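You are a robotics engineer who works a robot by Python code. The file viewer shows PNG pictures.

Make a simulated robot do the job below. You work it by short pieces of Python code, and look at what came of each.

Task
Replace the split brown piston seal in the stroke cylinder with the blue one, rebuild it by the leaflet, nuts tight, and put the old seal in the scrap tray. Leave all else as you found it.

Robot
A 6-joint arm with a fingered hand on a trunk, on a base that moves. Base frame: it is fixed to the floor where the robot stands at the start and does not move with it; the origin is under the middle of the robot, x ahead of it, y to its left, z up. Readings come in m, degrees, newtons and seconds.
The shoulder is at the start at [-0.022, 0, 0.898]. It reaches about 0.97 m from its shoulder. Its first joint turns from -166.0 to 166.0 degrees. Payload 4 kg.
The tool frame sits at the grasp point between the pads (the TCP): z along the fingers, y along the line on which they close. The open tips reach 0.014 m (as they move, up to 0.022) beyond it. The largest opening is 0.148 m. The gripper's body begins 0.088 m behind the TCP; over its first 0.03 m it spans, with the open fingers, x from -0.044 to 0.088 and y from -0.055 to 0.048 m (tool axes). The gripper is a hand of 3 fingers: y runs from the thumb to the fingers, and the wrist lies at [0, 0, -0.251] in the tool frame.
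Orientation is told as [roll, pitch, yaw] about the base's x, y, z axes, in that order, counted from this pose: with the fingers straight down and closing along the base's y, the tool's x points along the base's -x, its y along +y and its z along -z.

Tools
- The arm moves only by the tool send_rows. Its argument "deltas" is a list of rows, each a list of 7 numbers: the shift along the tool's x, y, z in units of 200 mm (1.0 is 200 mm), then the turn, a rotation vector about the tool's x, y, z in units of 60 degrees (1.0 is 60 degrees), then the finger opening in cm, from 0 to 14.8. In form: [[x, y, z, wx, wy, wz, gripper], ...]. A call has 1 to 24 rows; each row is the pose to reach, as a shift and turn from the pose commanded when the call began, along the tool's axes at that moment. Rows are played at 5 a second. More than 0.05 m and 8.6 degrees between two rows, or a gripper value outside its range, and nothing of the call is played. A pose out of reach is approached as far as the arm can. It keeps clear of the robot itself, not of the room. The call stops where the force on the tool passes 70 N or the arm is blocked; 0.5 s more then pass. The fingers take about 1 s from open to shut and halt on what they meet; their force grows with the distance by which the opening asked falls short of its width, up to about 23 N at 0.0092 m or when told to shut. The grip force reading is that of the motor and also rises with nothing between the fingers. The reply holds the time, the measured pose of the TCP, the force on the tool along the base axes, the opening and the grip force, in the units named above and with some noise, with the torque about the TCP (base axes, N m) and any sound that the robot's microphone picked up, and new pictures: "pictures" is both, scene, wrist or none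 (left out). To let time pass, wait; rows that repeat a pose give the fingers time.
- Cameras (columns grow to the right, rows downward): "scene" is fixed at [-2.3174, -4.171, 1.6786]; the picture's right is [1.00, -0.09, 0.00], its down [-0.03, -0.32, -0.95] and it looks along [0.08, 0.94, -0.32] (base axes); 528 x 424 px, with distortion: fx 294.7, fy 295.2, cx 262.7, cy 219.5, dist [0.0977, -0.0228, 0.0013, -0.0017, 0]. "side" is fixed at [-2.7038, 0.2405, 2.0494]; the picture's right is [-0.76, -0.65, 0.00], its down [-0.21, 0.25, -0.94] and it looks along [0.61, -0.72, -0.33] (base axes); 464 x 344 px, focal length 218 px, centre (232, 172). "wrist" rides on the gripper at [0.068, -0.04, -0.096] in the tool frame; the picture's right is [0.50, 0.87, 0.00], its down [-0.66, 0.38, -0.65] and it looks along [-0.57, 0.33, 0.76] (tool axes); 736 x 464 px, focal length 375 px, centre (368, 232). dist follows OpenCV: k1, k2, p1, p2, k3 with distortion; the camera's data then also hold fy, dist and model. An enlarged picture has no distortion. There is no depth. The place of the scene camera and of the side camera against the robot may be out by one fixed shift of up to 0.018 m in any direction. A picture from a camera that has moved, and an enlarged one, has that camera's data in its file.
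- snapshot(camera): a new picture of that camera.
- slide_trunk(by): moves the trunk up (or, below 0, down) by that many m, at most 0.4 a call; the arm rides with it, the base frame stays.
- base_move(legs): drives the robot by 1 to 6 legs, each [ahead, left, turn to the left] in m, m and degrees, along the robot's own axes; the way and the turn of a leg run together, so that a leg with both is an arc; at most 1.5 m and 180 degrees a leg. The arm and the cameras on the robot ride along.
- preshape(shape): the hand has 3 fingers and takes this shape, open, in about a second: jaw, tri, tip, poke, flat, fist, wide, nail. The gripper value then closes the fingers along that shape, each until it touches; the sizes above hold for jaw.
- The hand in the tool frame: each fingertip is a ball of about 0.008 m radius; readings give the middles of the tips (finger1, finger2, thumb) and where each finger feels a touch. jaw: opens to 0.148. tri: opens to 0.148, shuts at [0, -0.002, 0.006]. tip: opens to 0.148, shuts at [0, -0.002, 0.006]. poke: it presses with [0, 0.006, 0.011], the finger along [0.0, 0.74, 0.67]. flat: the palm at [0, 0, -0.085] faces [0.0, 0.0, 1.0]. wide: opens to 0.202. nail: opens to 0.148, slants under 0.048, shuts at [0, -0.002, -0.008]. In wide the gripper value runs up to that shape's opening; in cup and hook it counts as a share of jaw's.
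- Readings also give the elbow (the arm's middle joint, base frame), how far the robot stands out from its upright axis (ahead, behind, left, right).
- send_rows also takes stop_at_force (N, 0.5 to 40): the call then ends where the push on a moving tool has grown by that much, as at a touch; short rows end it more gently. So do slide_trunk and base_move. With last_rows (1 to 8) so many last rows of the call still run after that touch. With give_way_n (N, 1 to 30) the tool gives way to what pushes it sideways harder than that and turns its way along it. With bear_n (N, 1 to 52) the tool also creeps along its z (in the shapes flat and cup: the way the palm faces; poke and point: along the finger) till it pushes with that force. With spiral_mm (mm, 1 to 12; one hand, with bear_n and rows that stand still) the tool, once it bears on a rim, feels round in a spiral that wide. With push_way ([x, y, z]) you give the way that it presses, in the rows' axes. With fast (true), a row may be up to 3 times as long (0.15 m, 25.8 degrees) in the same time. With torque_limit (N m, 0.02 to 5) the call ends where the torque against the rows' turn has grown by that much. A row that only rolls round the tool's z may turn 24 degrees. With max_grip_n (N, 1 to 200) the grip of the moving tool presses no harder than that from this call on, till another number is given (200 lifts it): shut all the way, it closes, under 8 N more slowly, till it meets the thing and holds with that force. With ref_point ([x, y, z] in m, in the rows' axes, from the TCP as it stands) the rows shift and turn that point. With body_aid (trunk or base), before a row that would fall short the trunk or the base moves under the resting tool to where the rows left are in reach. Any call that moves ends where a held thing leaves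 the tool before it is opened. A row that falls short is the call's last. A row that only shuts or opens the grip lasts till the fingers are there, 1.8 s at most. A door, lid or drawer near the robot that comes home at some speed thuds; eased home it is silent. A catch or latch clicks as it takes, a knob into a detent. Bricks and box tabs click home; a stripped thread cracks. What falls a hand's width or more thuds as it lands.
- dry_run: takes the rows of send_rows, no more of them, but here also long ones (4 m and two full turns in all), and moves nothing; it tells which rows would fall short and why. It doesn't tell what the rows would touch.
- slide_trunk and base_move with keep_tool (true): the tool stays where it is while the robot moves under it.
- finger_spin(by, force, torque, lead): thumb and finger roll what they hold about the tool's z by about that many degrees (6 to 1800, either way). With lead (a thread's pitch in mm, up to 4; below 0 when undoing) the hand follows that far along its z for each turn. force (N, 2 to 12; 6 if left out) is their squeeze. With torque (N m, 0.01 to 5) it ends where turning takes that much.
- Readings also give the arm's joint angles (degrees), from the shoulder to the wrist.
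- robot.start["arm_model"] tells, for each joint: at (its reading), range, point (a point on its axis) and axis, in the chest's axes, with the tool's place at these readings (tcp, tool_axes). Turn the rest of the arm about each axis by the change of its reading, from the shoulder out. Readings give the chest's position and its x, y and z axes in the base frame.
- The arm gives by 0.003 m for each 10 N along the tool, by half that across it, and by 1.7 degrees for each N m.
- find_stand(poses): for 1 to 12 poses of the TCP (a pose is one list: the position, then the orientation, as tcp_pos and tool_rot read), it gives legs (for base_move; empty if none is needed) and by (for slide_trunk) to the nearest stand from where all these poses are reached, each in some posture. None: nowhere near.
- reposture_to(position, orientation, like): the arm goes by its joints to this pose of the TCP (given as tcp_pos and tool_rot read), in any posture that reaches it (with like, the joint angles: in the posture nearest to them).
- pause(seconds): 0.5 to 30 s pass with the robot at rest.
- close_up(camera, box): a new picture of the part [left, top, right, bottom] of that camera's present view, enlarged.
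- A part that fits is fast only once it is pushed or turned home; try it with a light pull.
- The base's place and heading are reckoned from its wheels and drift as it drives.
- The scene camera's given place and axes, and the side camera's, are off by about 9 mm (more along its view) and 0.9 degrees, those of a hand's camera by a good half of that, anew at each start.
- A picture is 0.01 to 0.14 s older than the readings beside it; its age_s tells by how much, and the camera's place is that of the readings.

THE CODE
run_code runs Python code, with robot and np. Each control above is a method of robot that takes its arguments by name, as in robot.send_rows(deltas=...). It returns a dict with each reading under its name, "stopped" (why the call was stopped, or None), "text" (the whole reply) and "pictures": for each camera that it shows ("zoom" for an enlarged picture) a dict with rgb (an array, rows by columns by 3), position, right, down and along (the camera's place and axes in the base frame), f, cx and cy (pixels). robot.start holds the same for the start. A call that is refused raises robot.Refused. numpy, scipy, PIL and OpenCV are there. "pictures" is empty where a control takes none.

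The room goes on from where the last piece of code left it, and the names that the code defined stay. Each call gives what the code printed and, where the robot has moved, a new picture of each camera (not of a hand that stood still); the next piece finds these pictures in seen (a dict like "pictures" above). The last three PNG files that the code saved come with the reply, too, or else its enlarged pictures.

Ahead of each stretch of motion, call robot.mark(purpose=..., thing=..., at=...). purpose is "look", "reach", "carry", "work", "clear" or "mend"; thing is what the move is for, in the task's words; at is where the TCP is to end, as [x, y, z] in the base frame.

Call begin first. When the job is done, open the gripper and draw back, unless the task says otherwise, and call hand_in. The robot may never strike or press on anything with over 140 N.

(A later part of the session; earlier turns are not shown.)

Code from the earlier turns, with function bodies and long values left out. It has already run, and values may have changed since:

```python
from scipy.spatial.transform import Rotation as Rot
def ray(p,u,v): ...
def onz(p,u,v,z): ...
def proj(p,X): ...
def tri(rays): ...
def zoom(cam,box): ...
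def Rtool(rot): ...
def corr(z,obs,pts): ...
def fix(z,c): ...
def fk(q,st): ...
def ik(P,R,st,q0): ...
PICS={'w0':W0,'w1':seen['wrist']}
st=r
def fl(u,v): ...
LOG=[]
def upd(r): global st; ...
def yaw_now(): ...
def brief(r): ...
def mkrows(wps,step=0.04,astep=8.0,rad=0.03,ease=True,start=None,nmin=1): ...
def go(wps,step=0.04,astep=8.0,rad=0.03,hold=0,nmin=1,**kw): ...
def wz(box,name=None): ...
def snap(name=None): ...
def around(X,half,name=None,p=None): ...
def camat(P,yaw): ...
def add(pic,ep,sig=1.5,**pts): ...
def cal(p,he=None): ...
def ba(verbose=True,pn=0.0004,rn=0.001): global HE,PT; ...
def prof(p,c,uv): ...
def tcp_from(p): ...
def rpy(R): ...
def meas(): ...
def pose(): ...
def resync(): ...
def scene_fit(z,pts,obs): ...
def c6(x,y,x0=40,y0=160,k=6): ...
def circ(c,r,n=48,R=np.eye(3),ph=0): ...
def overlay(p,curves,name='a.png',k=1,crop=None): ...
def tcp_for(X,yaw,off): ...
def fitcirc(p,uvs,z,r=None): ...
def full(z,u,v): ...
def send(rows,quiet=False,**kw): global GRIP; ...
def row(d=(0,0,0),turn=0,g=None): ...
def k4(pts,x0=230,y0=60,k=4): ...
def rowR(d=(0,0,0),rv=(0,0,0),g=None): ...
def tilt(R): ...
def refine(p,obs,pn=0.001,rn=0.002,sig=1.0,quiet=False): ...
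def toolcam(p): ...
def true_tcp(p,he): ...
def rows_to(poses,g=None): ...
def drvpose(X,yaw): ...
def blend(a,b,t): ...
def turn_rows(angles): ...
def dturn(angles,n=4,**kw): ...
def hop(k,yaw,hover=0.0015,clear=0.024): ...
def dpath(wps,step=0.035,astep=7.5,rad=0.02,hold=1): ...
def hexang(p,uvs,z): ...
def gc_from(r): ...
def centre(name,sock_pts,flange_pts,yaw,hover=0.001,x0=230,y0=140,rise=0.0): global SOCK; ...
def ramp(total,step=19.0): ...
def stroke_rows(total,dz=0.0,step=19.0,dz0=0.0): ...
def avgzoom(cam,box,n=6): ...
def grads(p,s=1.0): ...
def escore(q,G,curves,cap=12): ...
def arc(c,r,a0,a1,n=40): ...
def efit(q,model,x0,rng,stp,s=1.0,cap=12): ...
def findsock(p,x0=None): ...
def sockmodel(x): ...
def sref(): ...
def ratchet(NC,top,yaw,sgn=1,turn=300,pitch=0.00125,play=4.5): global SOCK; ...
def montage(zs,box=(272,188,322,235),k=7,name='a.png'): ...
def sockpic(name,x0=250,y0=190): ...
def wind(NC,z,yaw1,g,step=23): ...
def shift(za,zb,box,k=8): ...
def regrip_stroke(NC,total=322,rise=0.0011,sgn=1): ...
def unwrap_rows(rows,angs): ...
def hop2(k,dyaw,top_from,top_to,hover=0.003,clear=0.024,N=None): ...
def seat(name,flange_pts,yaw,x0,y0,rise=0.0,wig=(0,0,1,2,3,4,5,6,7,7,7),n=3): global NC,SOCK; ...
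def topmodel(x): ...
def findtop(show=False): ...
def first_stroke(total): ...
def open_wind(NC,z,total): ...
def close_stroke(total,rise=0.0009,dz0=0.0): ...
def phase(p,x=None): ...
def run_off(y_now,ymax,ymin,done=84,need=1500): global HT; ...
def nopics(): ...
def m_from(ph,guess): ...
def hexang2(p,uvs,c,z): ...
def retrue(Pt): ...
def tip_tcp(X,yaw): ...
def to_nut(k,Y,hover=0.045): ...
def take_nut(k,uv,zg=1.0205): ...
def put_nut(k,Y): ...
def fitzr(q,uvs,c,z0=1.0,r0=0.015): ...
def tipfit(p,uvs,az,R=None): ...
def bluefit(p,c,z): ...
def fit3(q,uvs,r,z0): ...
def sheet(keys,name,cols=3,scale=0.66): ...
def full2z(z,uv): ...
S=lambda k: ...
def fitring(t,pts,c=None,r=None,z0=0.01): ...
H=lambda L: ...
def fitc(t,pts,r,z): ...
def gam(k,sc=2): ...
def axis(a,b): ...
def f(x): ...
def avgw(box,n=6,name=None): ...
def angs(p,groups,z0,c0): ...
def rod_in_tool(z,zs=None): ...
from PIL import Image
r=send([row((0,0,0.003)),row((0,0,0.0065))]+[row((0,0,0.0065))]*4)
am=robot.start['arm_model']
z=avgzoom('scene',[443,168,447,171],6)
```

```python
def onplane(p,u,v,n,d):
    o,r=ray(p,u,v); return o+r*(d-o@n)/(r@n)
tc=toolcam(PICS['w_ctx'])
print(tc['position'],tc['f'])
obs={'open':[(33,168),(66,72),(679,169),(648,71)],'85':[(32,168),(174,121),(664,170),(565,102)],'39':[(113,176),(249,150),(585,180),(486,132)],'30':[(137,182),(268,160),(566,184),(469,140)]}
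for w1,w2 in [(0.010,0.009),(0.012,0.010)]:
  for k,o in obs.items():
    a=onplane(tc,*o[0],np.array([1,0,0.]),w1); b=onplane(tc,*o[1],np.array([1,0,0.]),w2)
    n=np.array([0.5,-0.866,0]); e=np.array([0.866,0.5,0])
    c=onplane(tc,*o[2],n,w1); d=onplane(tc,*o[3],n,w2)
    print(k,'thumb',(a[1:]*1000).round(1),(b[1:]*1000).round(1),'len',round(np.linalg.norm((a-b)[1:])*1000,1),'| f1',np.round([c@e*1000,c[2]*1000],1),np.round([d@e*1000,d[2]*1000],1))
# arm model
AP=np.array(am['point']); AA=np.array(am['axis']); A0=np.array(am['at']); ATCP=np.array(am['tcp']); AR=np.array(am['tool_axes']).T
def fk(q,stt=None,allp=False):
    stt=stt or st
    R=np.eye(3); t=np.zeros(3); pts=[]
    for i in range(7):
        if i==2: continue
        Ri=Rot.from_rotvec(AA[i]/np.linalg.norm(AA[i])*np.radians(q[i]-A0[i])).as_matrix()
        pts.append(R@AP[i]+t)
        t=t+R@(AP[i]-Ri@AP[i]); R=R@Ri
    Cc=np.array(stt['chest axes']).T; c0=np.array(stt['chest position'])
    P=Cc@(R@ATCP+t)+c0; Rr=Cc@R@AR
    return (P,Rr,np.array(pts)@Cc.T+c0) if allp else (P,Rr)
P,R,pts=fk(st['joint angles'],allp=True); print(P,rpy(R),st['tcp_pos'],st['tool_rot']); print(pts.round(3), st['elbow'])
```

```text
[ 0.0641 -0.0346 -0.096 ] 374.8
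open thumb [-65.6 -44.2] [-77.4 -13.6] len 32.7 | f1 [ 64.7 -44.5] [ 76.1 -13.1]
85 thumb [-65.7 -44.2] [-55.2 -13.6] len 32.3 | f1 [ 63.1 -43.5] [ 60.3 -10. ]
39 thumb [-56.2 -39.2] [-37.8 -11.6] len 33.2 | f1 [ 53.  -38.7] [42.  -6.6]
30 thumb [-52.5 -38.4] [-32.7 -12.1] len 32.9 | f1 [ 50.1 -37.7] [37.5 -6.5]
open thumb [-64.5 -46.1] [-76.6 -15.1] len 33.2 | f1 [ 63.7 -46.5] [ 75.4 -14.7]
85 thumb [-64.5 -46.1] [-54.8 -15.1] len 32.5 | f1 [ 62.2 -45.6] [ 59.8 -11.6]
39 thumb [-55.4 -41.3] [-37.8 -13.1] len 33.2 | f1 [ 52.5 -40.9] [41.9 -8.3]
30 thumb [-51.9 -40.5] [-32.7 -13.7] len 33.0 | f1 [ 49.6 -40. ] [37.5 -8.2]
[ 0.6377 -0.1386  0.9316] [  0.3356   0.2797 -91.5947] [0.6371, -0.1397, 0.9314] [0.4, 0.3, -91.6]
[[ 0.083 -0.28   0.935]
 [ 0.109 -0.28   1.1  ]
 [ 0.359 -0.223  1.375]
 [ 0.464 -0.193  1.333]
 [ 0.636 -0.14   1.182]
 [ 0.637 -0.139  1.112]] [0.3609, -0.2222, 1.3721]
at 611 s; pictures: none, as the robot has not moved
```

```python
from scipy.optimize import least_squares
RNG=np.array(am['range'])
def ik(P,R,q0):
    idx=[0,1,3,4,5,6]
    def f(x):
        q=np.zeros(7); q[idx]=x; p,r=fk(q)
        return np.r_[(p-P)*10,Rot.from_matrix(r@R.T).as_rotvec(),(x-np.array(q0)[idx])*1e-6]
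    s=least_squares(f,np.array(q0,float)[idx]); q=np.zeros(7); q[idx]=s.x
    return q,np.abs(s.fun[:6]).max()
def Rsyr(az,al):
    a=np.radians(az); b=np.radians(al); d=np.array([np.cos(a),np.sin(a),0]); u=np.array([0,0,1.])
    zt=d*np.cos(b)-u*np.sin(b); yt=-d*np.sin(b)-u*np.cos(b)
    return np.stack([np.cross(yt,zt),yt,zt],1)
ROD=np.array([0.637,-0.1395])
def Psyr(az,al,d=0.007): return np.r_[ROD,0.9106-d]-Rsyr(az,al)@np.array([0,0.0185,0.006])
for az in (-10,-5,0,5,25):
  for dz in (0,0.12):
    R=Rsyr(az,18); P=Psyr(az,18)+[0,0,dz]
    for q0 in ([-15,35,0,125,0,-55,170],[-15,35,0,125,0,-55,-170],[-15,35,0,125,160,55,0],[-15,35,0,125,-160,55,0]):
        q,e=ik(P,R,q0); ok=np.all((q>=RNG[:,0])&(q<=RNG[:,1]))
        if ok: print(az,dz,q.round(0),round(e,4),rpy(R).round(1))
# leaflet corner, rails, mat height
z=PICS['s116']
print('leaflet corner',onz(z,585/2,632/2,0.862),'tube foot',onz(z,700/2,800/2,0.862))
a=PICS['w1']; b=PICS['w2']
```

```text
-10 0 [ -31.   36.    0.  133. -138.   72.   -6.] 0.0 [-72.   0.  80.]
-10 0.12 [-32.  16.   0. 135.  49. -60. 160.] 0.0 [-72.   0.  80.]
-10 0.12 [ -32.   16.    0.  135. -131.   60.  -20.] 0.0 [-72.   0.  80.]
-5 0 [ -28.   36.    0.  135. -146.   73.   -4.] 0.0 [-72.   0.  85.]
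-5 0.12 [-29.  15.   0. 137.  41. -59. 163.] 0.0 [-72.   0.  85.]
-5 0.12 [ -29.   15.    0.  137. -139.   59.  -17.] 0.0 [-72.   0.  85.]
0 0 [ -25.   35.    0.  137. -154.   74.   -3.] 0.0 [-72.   0.  90.]
0 0.12 [-26.  14.   0. 139.  31. -57. 166.] 0.0 [-72.   0.  90.]
0 0.12 [ -26.   14.    0.  139. -149.   57.  -14.] 0.0 [-72.   0.  90.]
5 0 [ -21.   35.    0.  138. -163.   74.   -3.] 0.0 [-72.   0.  95.]
5 0.12 [-23.  13.   0. 141.  22. -56. 170.] 0.0 [-72.   0.  95.]
5 0.12 [ -23.   13.    0.  141. -158.   56.  -10.] 0.0 [-72.   0.  95.]
25 0 [ -7.  35.   0. 138. 162.  73.  -1.] 0.0 [-72.   0. 115.]
25 0.12 [ -7.  12.   0. 141. 160.  54.   6.] 0.0 [-72.   0. 115.]
leaflet corner [ 0.6554 -0.1757  0.862 ] tube foot [ 0.4612 -0.5241  0.862 ]
at 611 s; pictures: none, as the robot has not moved
```

```python
pw=cal(PICS['w_ctx']); print('leaflet corner',onz(pw,493,198,0.86))
R1=Rsyr(0,18); P1=Psyr(0,18); print(P1,rpy(R1))
def simpath(poses,q):
    out=[]
    for P,R in poses:
        q,e=ik(P,R,q); _,_,pts=fk(q,allp=True); out.append(q)
        print(P.round(3),rpy(R).round(0),q.round(0),round(e,4),'wrist',pts[4].round(2),'elbow',pts[2].round(2))
    return out
N=12
poses=[(np.array([0.638,-0.139,1.05])*(1-s)+(P1+[0,0,0.125])*s+np.array([0,0,0.04])*np.sin(np.pi*s),Rtool([-72*s,0,-91.5+181.5*s])) for s in np.linspace(0,1,N)]
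qs=simpath(poses,st['joint angles'])
qs=simpath([(P1+[0,0,dz],R1) for dz in (0.09,0.06,0.03,0)],qs[-1])
```

```text
leaflet corner [ 0.727  -0.1492  0.86  ]
[ 0.637  -0.1395  0.923 ] [-72.   0.  90.]
[ 0.638 -0.139  1.05 ] [  0.   0. -92.] [-16.  21.   0.  85.  -3.  66.  18.] 0.0 wrist [ 0.64 -0.14  1.3 ] elbow [ 0.32 -0.23  1.41]
[ 0.638 -0.139  1.061] [ -7.   0. -75.] [-16.  25.   0.  76.  -2.  77.   2.] 0.0 wrist [ 0.67 -0.13  1.31] elbow [ 0.34 -0.23  1.39]
[ 0.638 -0.139  1.071] [-13.   0. -58.] [-17.  29.   0.  68.  -6.  87. -13.] 0.0 wrist [ 0.69 -0.11  1.32] elbow [ 0.36 -0.21  1.37]
[ 0.638 -0.139  1.08 ] [-20.   0. -42.] [-20.  33.   0.  62. -12.  94. -26.] 0.0 wrist [ 0.69 -0.08  1.32] elbow [ 0.37 -0.2   1.36]
[ 0.638 -0.139  1.086] [-26.   0. -26.] [-24.  34.   0.  61. -20.  97. -39.] 0.0 wrist [ 0.69 -0.04  1.31] elbow [ 0.37 -0.18  1.35]
[ 0.638 -0.139  1.089] [-33.  -0.  -9.] [-28.  33.   0.  66. -30.  95. -49.] 0.0 wrist [ 0.66 -0.01  1.3 ] elbow [ 0.36 -0.17  1.36]
[ 0.637 -0.139  1.089] [-39.   0.   7.] [-32.  29.   0.  75. -40.  88. -56.] 0.0 wrist [0.62 0.02 1.28] elbow [ 0.34 -0.16  1.38]
[ 0.637 -0.139  1.085] [-46.   0.  24.] [-35.  24.   0.  88. -51.  79. -59.] 0.0 wrist [0.56 0.02 1.26] elbow [ 0.31 -0.17  1.4 ]
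[ 0.637 -0.139  1.079] [-52.   0.  40.] [-38.  19.   0. 102. -65.  69. -57.] 0.0 wrist [0.51 0.01 1.23] elbow [ 0.29 -0.18  1.42]
[ 0.637 -0.139  1.07 ] [-59.   0.  57.] [-38.  15.   0. 116. -85.  59. -49.] 0.0 wrist [ 0.46 -0.02  1.2 ] elbow [ 0.27 -0.2   1.43]
[ 0.637 -0.139  1.059] [-65.   0.  74.] [ -34.   12.    0.  129. -113.   53.  -34.] 0.0 wrist [ 0.42 -0.07  1.16] elbow [ 0.26 -0.21  1.44]
[ 0.637 -0.14   1.048] [-72.   0.  90.] [ -26.   13.    0.  139. -148.   56.  -14.] 0.0 wrist [ 0.4  -0.14  1.13] elbow [ 0.27 -0.23  1.44]
[ 0.637 -0.14   1.013] [-72.   0.  90.] [ -26.   19.    0.  139. -151.   62.  -11.] 0.0 wrist [ 0.4  -0.14  1.09] elbow [ 0.3  -0.21  1.42]
[ 0.637 -0.14   0.983] [-72.   0.  90.] [ -25.   24.    0.  139. -152.   66.   -8.] 0.0 wrist [ 0.4  -0.14  1.06] elbow [ 0.33 -0.2   1.4 ]
[ 0.637 -0.14   0.953] [-72.   0.  90.] [ -25.   30.    0.  138. -153.   70.   -5.] 0.0 wrist [ 0.4  -0.14  1.03] elbow [ 0.35 -0.19  1.37]
[ 0.637 -0.14   0.923] [-72.   0.  90.] [ -25.   35.    0.  137. -154.   74.   -3.] 0.0 wrist [ 0.4  -0.14  1.  ] elbow [ 0.37 -0.18  1.35]
at 611 s; pictures: none, as the robot has not moved
```

```python
robot.mark(purpose='clear',thing='orange bumper',at=[0.637,-0.1395,1.048])
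r=send([row((0,0,-0.003)),row((0,0,-0.0058)),row((0,0,-0.0058),g=3.4),row((0,0,-0.0058),g=4.4)],max_grip_n=200)
robot.mark(purpose='reach',thing='split brown seal',at=[float(x) for x in P1])
ps=[]
for i,s in enumerate([0.15,0.4,0.7,1.0]): ps.append((np.array([0.639,-0.1385,0.926+0.115*s]),Rtool([0,0,-91.5+8*(i+1)-4])))
n=20
for s in np.linspace(0,1,n+1)[1:]:
    ps.append((np.array([0.639,-0.1385,1.045])*(1-s)+(P1+[0,0,0.125])*s+np.array([0,0,0.035])*np.sin(np.pi*s),Rtool([-72*s,0,-63.5+153.5*s])))
rows=rows_to(ps,4.4)
print(max(np.degrees(Rot.from_matrix(a[1].T@b[1]).magnitude()) for a,b in zip(ps,ps[1:])))
d=robot.dry_run(deltas=rows); print(d['text'][:600])
```

```text
time_s=612.3 tcp_pos=[0.637, -0.1391, 0.9273] tool_rot=[0.4, 0.3, -91.6] wrist_force=[0.3, 0.1, -0.1] wrist_torque=[0.05, -0.01, 0.01] width=0.0427 finger_force=0.0 joint angles=[-15.2, 29.1, 0.0, 92.9, -2.8, 49.0, 18.6]
   >> mean force: [-0.21, -0.56, -0.1] | joints allow a turn about the tool's z of: [150.0, -190.0]
   cmd [ 0.6405 -0.1374  0.9262] [  0.    0.  -91.5] meas-cmd mm [-3.5 -1.7  1.1]
8.476216063431615
would fall short: row 24 (row 24: joint 4 at its end (1 is at the shoulder); short by 0.002 m and 35.0 degrees; another posture of the arm reaches the last pose; with body_aid the robot looks for a place from which the rows are in reach)
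fingertips at the last pose, as now bent (base frame): [[0.634, -0.167, 1.032], [0.634, -0.115, 1.032], [0.648, -0.141, 1.074]]
at 612 s; pictures: scene, wrist, side
```

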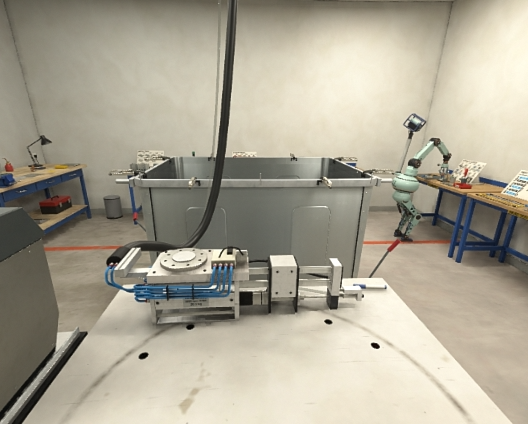

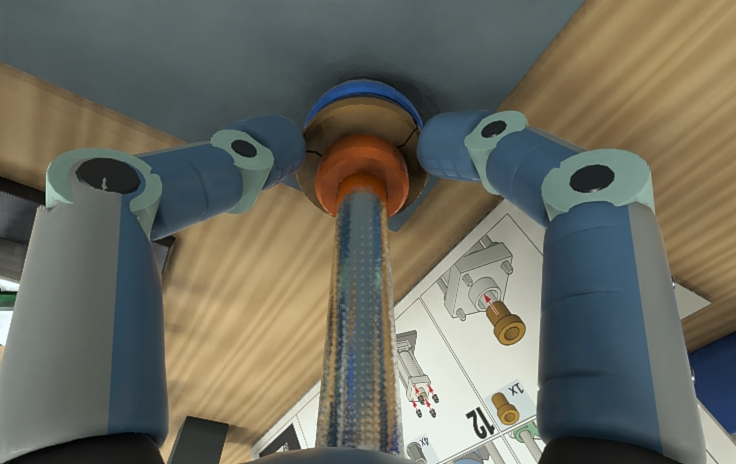

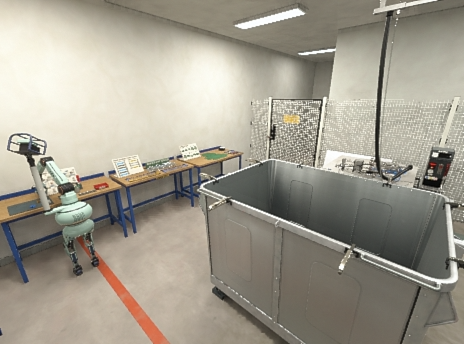

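```python
r=send(rows_to(ps[:14],4.4))
rows=rows_to(ps[14:],4.4)
for i,x in enumerate(rows): x[6]=4.4+(13.0-4.4)*(i+1)/len(rows)
d=robot.dry_run(deltas=rows); print(d['text'][:400])
if 'would fall short' not in d['text']:
    r=send(rows)
    r=upd(robot.preshape(shape='wide')); GRIP=20.2; brief(r); print(r['fingertips'])
    snap('w117')
    z=avgzoom('scene',[441,166,445,169],4); PICS['s117']=z; Image.fromarray(z['rgb']).resize((1056,848),Image.BICUBIC).save('a.png')
```

```text
time_s=615.5 tcp_pos=[0.6343, -0.14, 1.0814] tool_rot=[-36.0, -0.2, 13.3] wrist_force=[-0.1, 0.0, 0.0] wrist_torque=[0.02, 0.01, 0.04] width=0.0426 finger_force=0.0 joint angles=[-31.6, 25.6, 0.0, 81.2, -39.2, 81.4, -59.8]
   >> joints allow a turn about the tool's z of: [230.0, -110.0]
   cmd [ 0.638  -0.139   1.0815] [-36.     0.    13.25] meas-cmd mm [-3.7 -1.  -0.1]
every row is in reach
fingertips at the last pose, as now bent (base frame): [[0.634, -0.166, 1.032], [0.634, -0.115, 1.032], [0.647, -0.141, 1.074]]
time_s=618.0 tcp_pos=[0.6325, -0.1404, 1.0464] tool_rot=[-72.1, 0.1, 89.9] wrist_force=[-0.4, 0.4, 0.1] wrist_torque=[-0.01, 0.03, -0.01] width=0.1284 finger_force=0.1 joint angles=[-26.4, 12.6, 0.0, 139.8, -148.1, 56.9, -14.4]
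   >> joints allow a turn about the tool's z of: [180.0, -150.0]
   cmd [ 0.637  -0.1395  1.048 ] [-72.   0.  90.] meas-cmd mm [-4.5 -0.9 -1.6]
time_s=618.9 tcp_pos=[0.6327, -0.1407, 1.0468] tool_rot=[-72.1, 0.1, 89.9] wrist_force=[0.5, -0.2, 0.1] wrist_torque=[-0.02, -0.01, 0.0] width=0.2006 finger_force=0.0 joint angles=[-26.4, 12.6, 0.0, 139.8, -148.0, 56.9, -14.4]
[[0.0944, 0.0537, -0.0109], [-0.0951, 0.0549, -0.0117], [0.0008, -0.1084, -0.0129]]
at 619 s; pictures: scene, wrist, side, a.png
```

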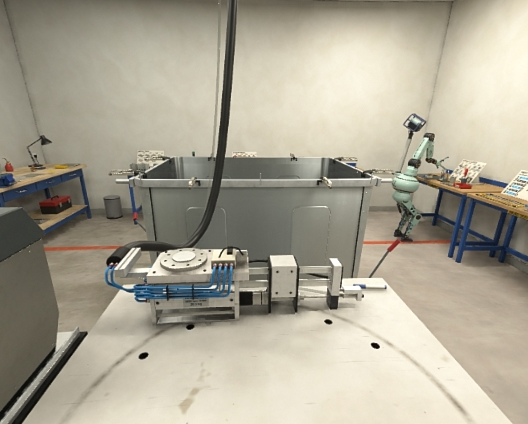

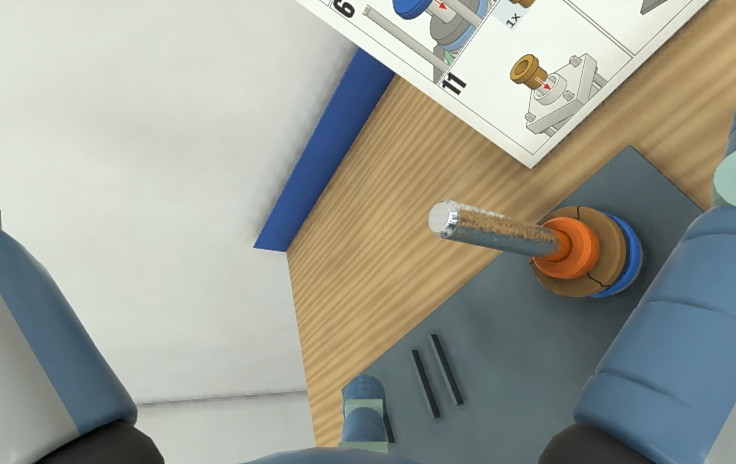

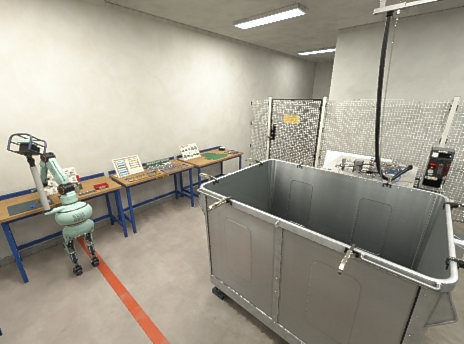

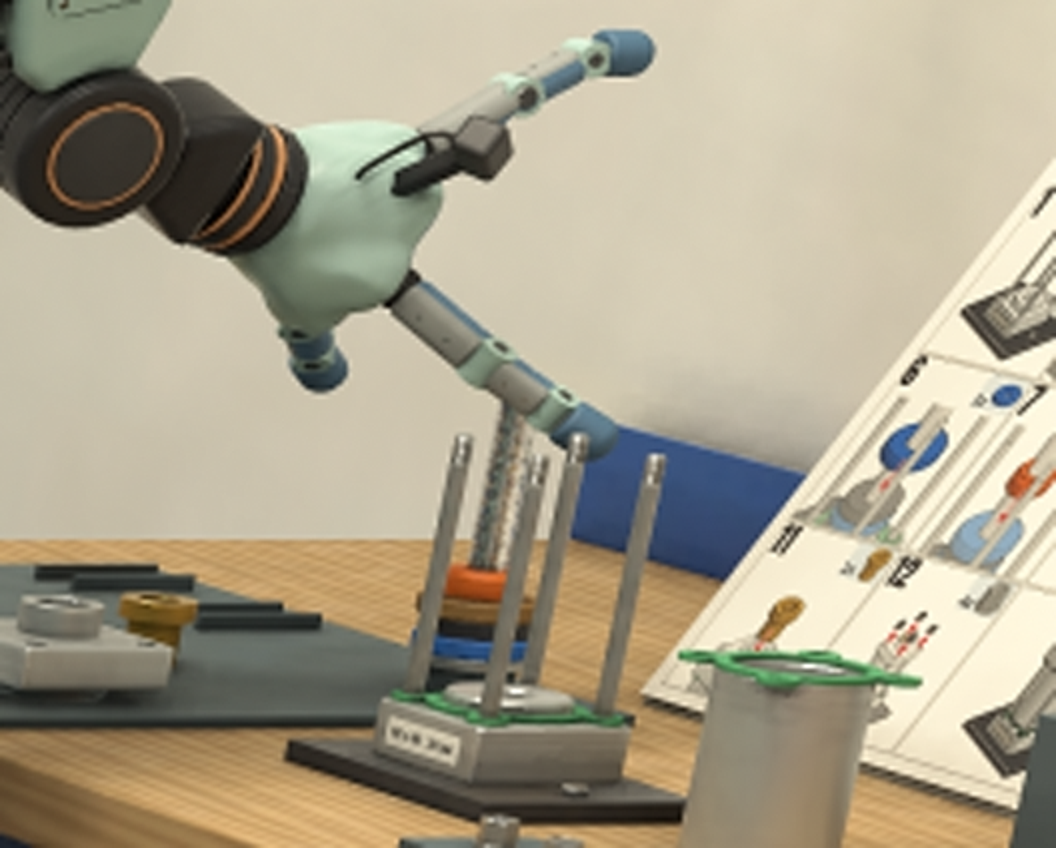

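```python
z=avgw([410,170,660,328],4,'z117'); Image.fromarray(z['rgb']).save('b.png')
zc=cal(z)
def ring(c,r,zz,n=60): 
    a=np.linspace(0,2*np.pi,n); return np.stack([c[0]+r*np.cos(a),c[1]+r*np.sin(a),zz+0*a],1)
c=[0.6361,-0.1401]
overlay(zc,[ring(c,0.006,1.0056),ring(c,0.0231,0.9106),ring(c,0.0243,0.9046),ring(c,0.0134,0.9216),ring(c,0.0243,0.888)],'a.png',k=2)
```

```text
at 619 s; pictures: b.png, a.png
```

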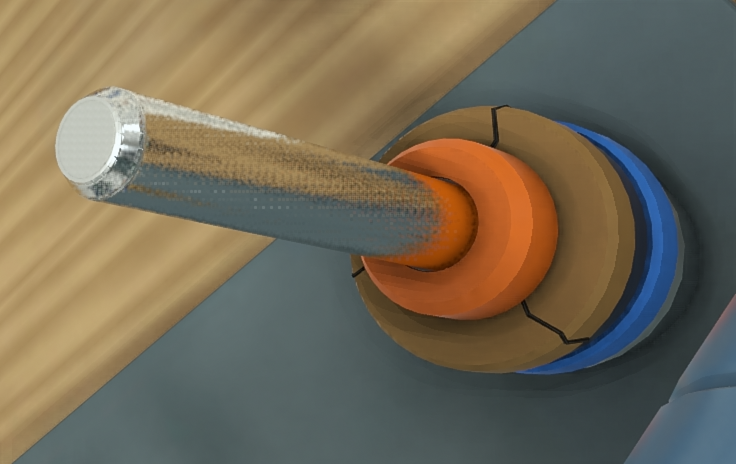

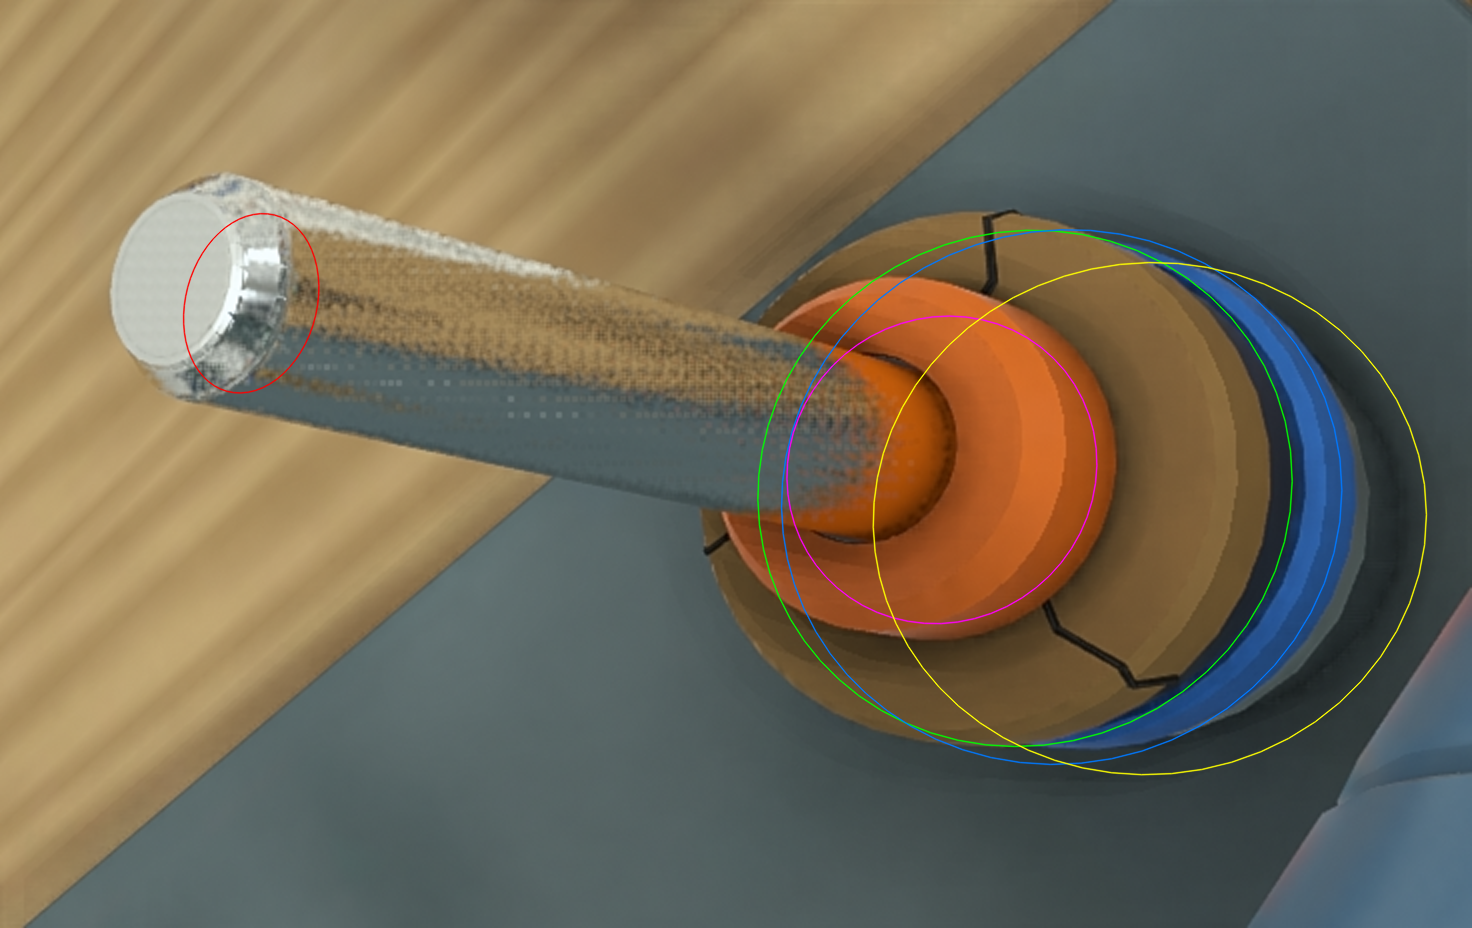

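```python
r=go([((0.640,-0.1385,0.955),[-72,0,90],20.2)],step=0.03) if False else None
P0,_=pose()
ps=[(P0+(np.array([0.640,-0.1385,0.955])-P0)*s,R1) for s in (0.15,0.45,0.75,0.93,1.0)]
r=send(rows_to(ps,20.2))
snap('w118')
z=avgzoom('scene',[441,169,445,172],4); PICS['s118']=z; Image.fromarray(z['rgb']).resize((1056,848),Image.BICUBIC).save('a.png')
```

```text
time_s=620.3 tcp_pos=[0.6375, -0.1413, 0.9539] tool_rot=[-72.1, 0.1, 89.9] wrist_force=[-0.5, 0.3, -0.2] wrist_torque=[-0.03, -0.01, 0.03] width=0.2004 finger_force=0.0 joint angles=[-25.1, 29.6, 0.0, 138.0, -153.2, 69.9, -5.6]
   >> joints allow a turn about the tool's z of: [170.0, -160.0]
   cmd [ 0.64   -0.1385  0.955 ] [-72.  -0.  90.] meas-cmd mm [-2.5 -2.8 -1.1]
at 620 s; pictures: scene, wrist, side, a.png
```

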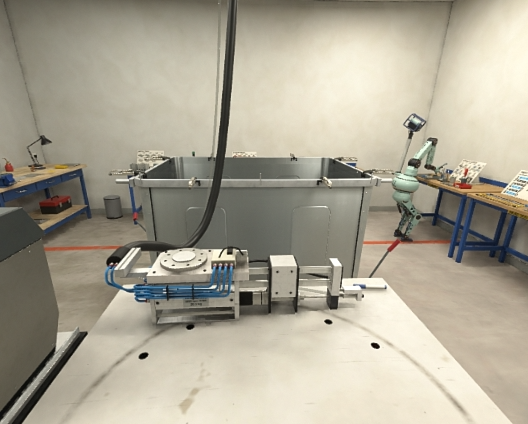

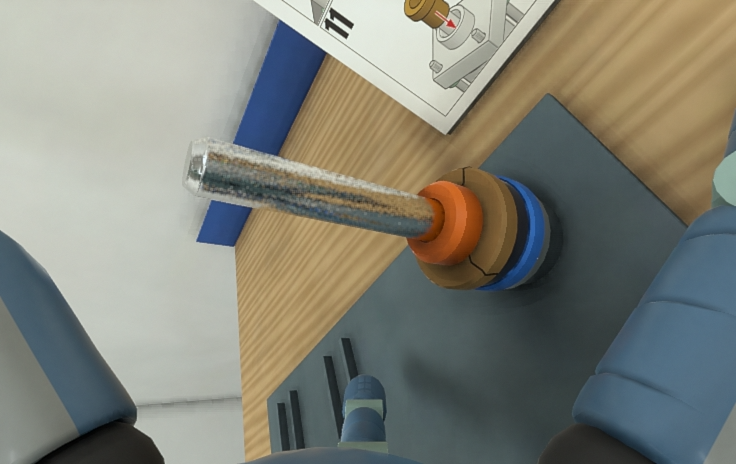

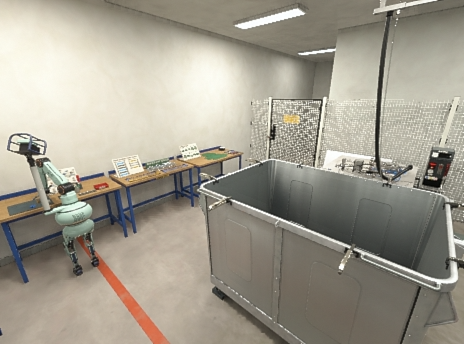

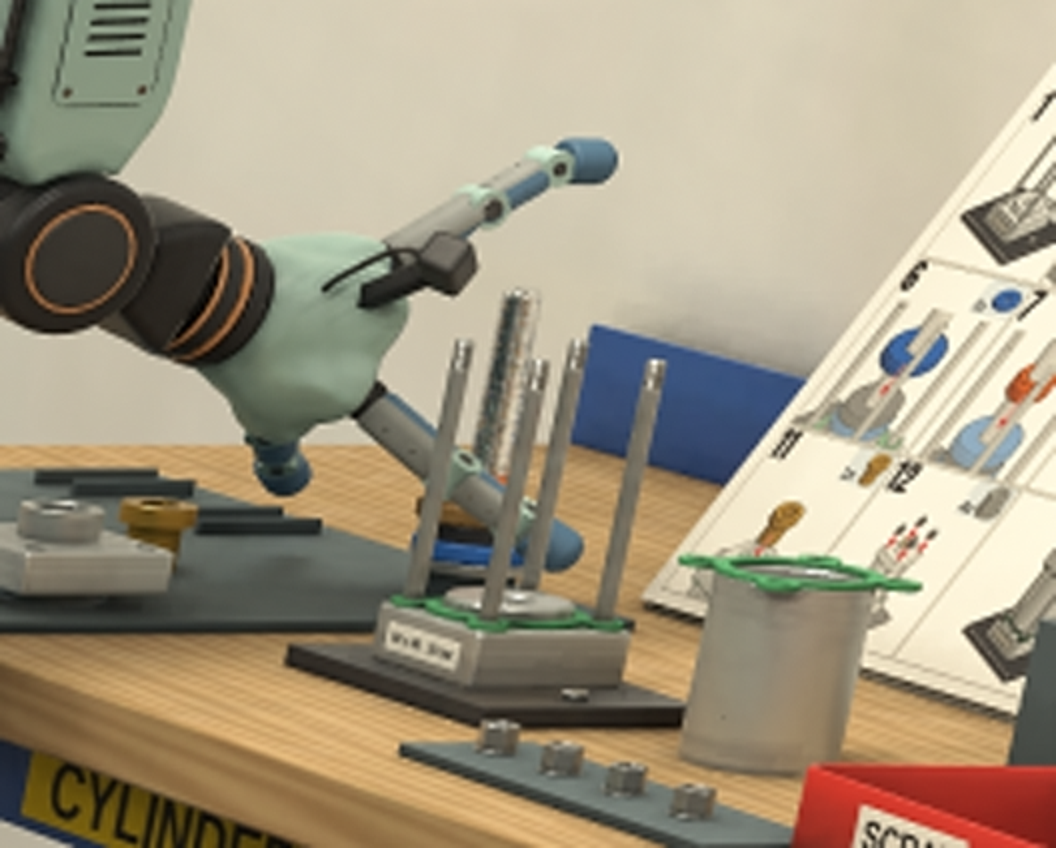

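```python
z=avgw([380,155,600,294],4,'z118'); Image.fromarray(z['rgb']).resize((1472,928),Image.BICUBIC).save('a.png')
z=avgw([150,120,290,208],4,'z118b'); Image.fromarray(z['rgb']).save('b.png')
```

```text
at 620 s; pictures: a.png, b.png
```

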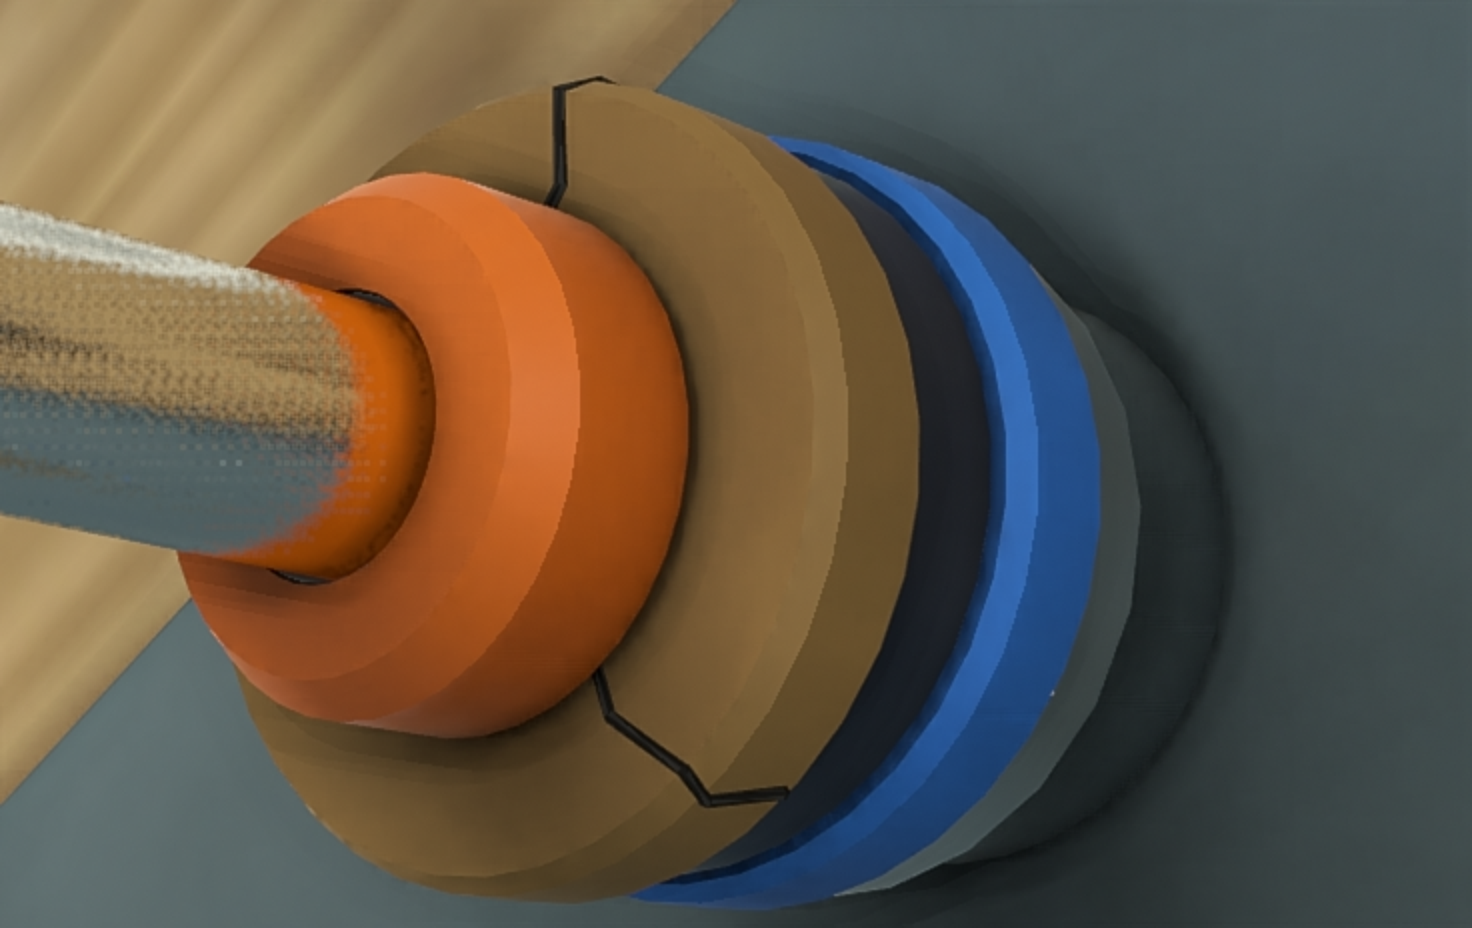

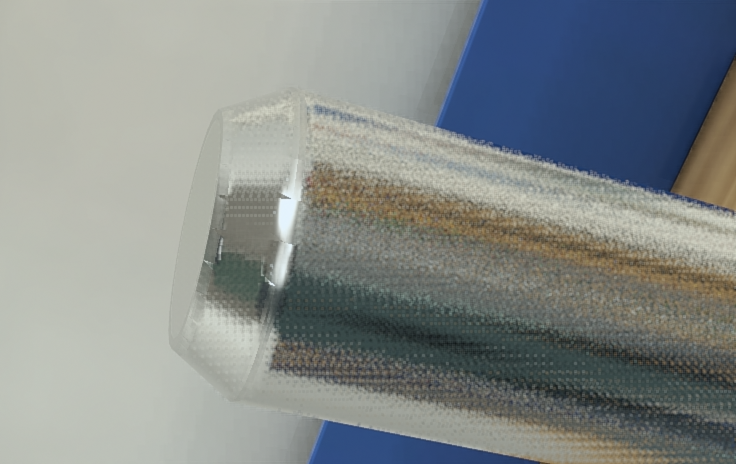

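```python
def cmdcam(p):
    t=toolcam(p); P,R=p['tcp']; q=dict(t); q['position']=P+R@t['position']
    for k in ('right','down','along'): q[k]=R@t[k]
    return q
zc=cmdcam(PICS['z118']); zb=cmdcam(PICS['z118b'])
E_={'btop':[(390,196),(465,238),(508,350),(505,445),(455,580),(375,652),(280,680)],
'bch':[(440,175),(540,240),(575,345),(578,440),(540,565),(450,675),(350,720)],
'bbot':[(600,230),(660,300),(688,400),(680,510),(630,630),(550,710),(470,737)],
'stop':[(610,92),(715,140),(790,245),(815,400),(800,570),(745,700),(630,810),(500,866),(420,876)],
'sch':[(720,120),(800,210),(843,345),(847,460),(815,610),(770,705),(700,795),(570,880)],
'sbot':[(830,190),(890,300),(918,430),(905,570),(860,695),(795,795),(690,875)],
'pbot':[(880,200),(950,290),(988,430),(980,565),(930,700),(860,790),(760,860)],
'lch':[(900,175),(985,255),(1033,405),(1035,525),(1000,660),(930,760),(850,838)],
'lbot':[(1020,250),(1080,370),(1100,480),(1090,595),(1040,700),(975,800),(890,872)],
'fbot':[(1095,340),(1127,410),(1140,505),(1133,605),(1100,690),(1050,775)]}
names=list(E_)
R0_={'btop':.0135,'bch':.016,'bbot':.016,'stop':.0231,'sch':.0243,'sbot':.0243,'pbot':.0225,'lch':.0243,'lbot':.0243,'fbot':.0229}
Z0_={'btop':.9216,'bch':.919,'bbot':.9106,'stop':.9106,'sch':.909,'sbot':.904,'pbot':.892,'lch':.891,'lbot':.885,'fbot':.879}
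def res(x):
    c=x[:2]; rb,rbt,rst,rp,rf=x[2:7]; zz=dict(zip(names,x[7:17])); zz['bbot']=zz['stop']
    rr=dict(btop=rbt,bch=rb,bbot=rb,stop=rst,sch=.0243,sbot=.0243,pbot=rp,lch=.0243,lbot=.0243,fbot=rf)
    o=[]
    for k in names:
        for u,v in E_[k]:
            X=onz(zc,(u+.5)/2-.5,(v+.5)/2-.5,zz[k]); o.append((np.linalg.norm(X[:2]-c)-rr[k])*1000)
    return np.r_[o,(x[9]-x[10])*1000]
s=least_squares(res,np.r_[0.64,-0.139,.016,.0135,.0231,.0225,.0229,[Z0_[k] for k in names]],x_scale=0.001)
x=s.x; print('centre',x[:2].round(4),'radii',(x[2:7]*1000).round(1),'rms',np.std(s.fun).round(2)); print({k:round(v,4) for k,v in zip(names,x[7:])})
C118=x[:2]
# rod top: ray through the middle of the end face, nearest to the vertical axis
o,d=ray(zb,196,228); t=((C118-o[:2])@d[:2])/(d[:2]@d[:2]); print('rod top',(o+d*t).round(4))
print(pose()[0])
overlay(zb,[ring(C118,0.006,(o+d*t)[2]),ring(C118,0.008,(o+d*t)[2]-0.0035)],'a.png')
```

```text
centre [ 0.6427 -0.1368] radii [15.4 13.7 23.3 22.9 22.5] rms 0.26
{'btop': np.float64(0.9243), 'bch': np.float64(0.921), 'bbot': np.float64(0.9122), 'stop': np.float64(0.9122), 'sch': np.float64(0.911), 'sbot': np.float64(0.905), 'pbot': np.float64(0.897), 'lch': np.float64(0.895), 'lbot': np.float64(0.8892), 'fbot': np.float64(0.8817)}
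rod top [ 0.643  -0.1371  1.0068]
[ 0.64   -0.1385  0.955 ]
at 620 s; pictures: a.png
```

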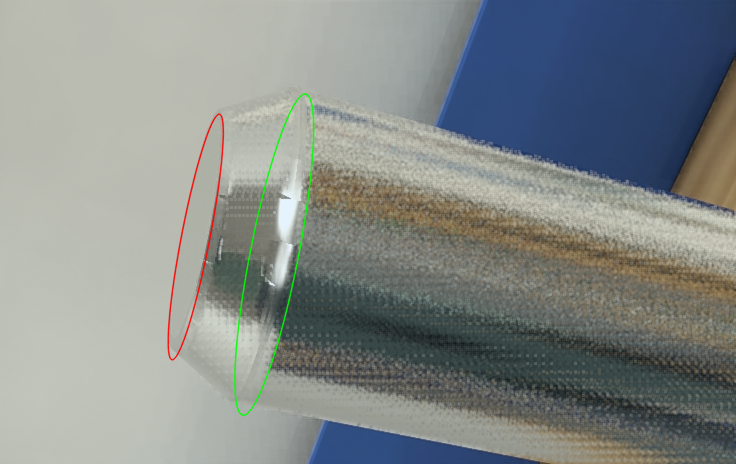

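```python
z=PICS['s118']
def spl(z,u,v,k=2,y=-0.139): return onplane(z,(u+.5)/k-.5,(v+.5)/k-.5,np.array([0,1.,0]),y)
im=Image.fromarray(z['rgb']).crop((180,55,330,160)).resize((1200,840),Image.BICUBIC); im.save('a.png')
top=spl(z,522,290); print(top)
for uv in [(492,222),(520,207),(545,190),(562,181),(600,184),(597,161),(555,165),(485,205)]:
    X=spl(z,*uv)-top; print(uv,(X*1000).round(1), 'tool', (R1.T@(X+[0.6427,-0.1385,1.0068]-pose()[0])*1000).round(1))
```

```text
[ 0.595 -0.139  0.997]
(492, 222) [-20.4   0.   30.6] tool [  0.  -72.9 -42.3]
(520, 207) [-8.5  0.  37.2] tool [  0.  -82.8 -33. ]
(545, 190) [ 1.8  0.  44.6] tool [  0.  -93.1 -25.5]
(562, 181) [ 9.1  0.  48.5] tool [  0.  -99.  -19.8]
(600, 184) [27.3  0.  46.9] tool [   0.  -103.2   -1.9]
(597, 161) [23.8  0.  57.2] tool [   0.  -111.9   -8.5]
(555, 165) [ 4.3  0.  55.7] tool [   0.  -104.4  -26.6]
(485, 205) [-25.2   0.   38.3] tool [  0.  -78.7 -49.3]
at 620 s; pictures: a.png
```

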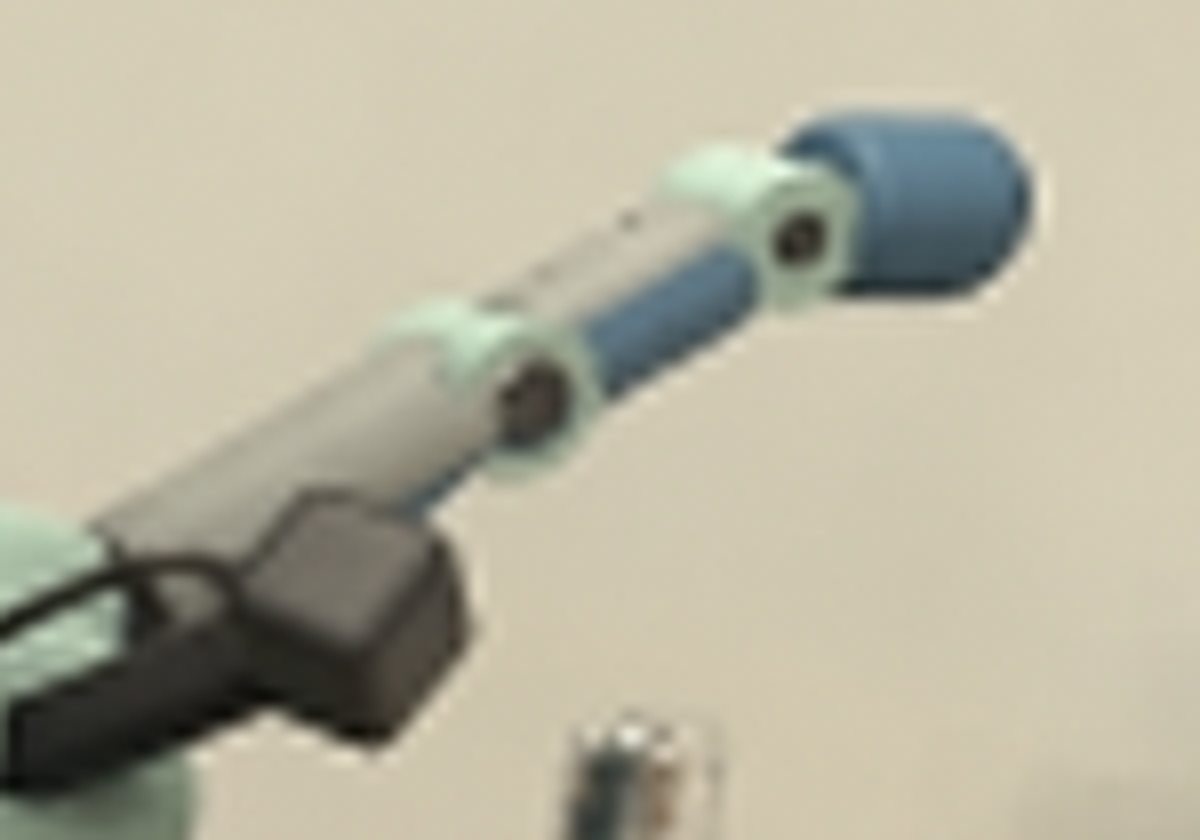

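```python
PS=np.array([0.6432,-0.1368,0.923])
robot.mark(purpose='reach',thing='split brown seal',at=[float(x) for x in PS])
P0,_=pose()
ps=[(P0+(PS-P0)*s,R1) for s in (0.25,0.5,0.7,0.85,0.95,1.0)]
r=send(rows_to(ps,19.7),stop_at_force=3)
print(r['fingertips'])
snap('w119')
z=avgzoom('scene',[441,169,445,172],4); PICS['s119']=z; Image.fromarray(z['rgb']).resize((1056,848),Image.BICUBIC).save('a.png')
z=avgw([290,110,530,261],4,'z119'); zc=cmdcam(z)
overlay(zc,[ring(C118,0.0233,0.9122),ring(C118,0.0243,0.905),ring(C118,0.0137,0.9243),ring(C118,0.0243,0.8892)],'b.png',k=2)
```

```text
time_s=622.1 tcp_pos=[0.6402, -0.1397, 0.923] tool_rot=[-72.1, 0.0, 89.9] wrist_force=[-0.3, 0.5, 0.9] wrist_torque=[0.04, 0.01, 0.0] width=0.1966 finger_force=0.0 joint angles=[-24.7, 35.6, 0.0, 136.0, -154.3, 73.4, -3.7]
   >> touch: [-, [-0.098, 0.0623, -0.0064], -] | joints allow a turn about the tool's z of: [170.0, -160.0]
   cmd [ 0.6432 -0.1368  0.923 ] [-72.  -0.  90.] meas-cmd mm [-3.  -2.9 -0. ]
[[0.0918, 0.0528, -0.0104], [-0.0934, 0.0535, -0.0097], [0.0, -0.1069, -0.0108]]
at 622 s; pictures: scene, wrist, side, a.png, b.png
```

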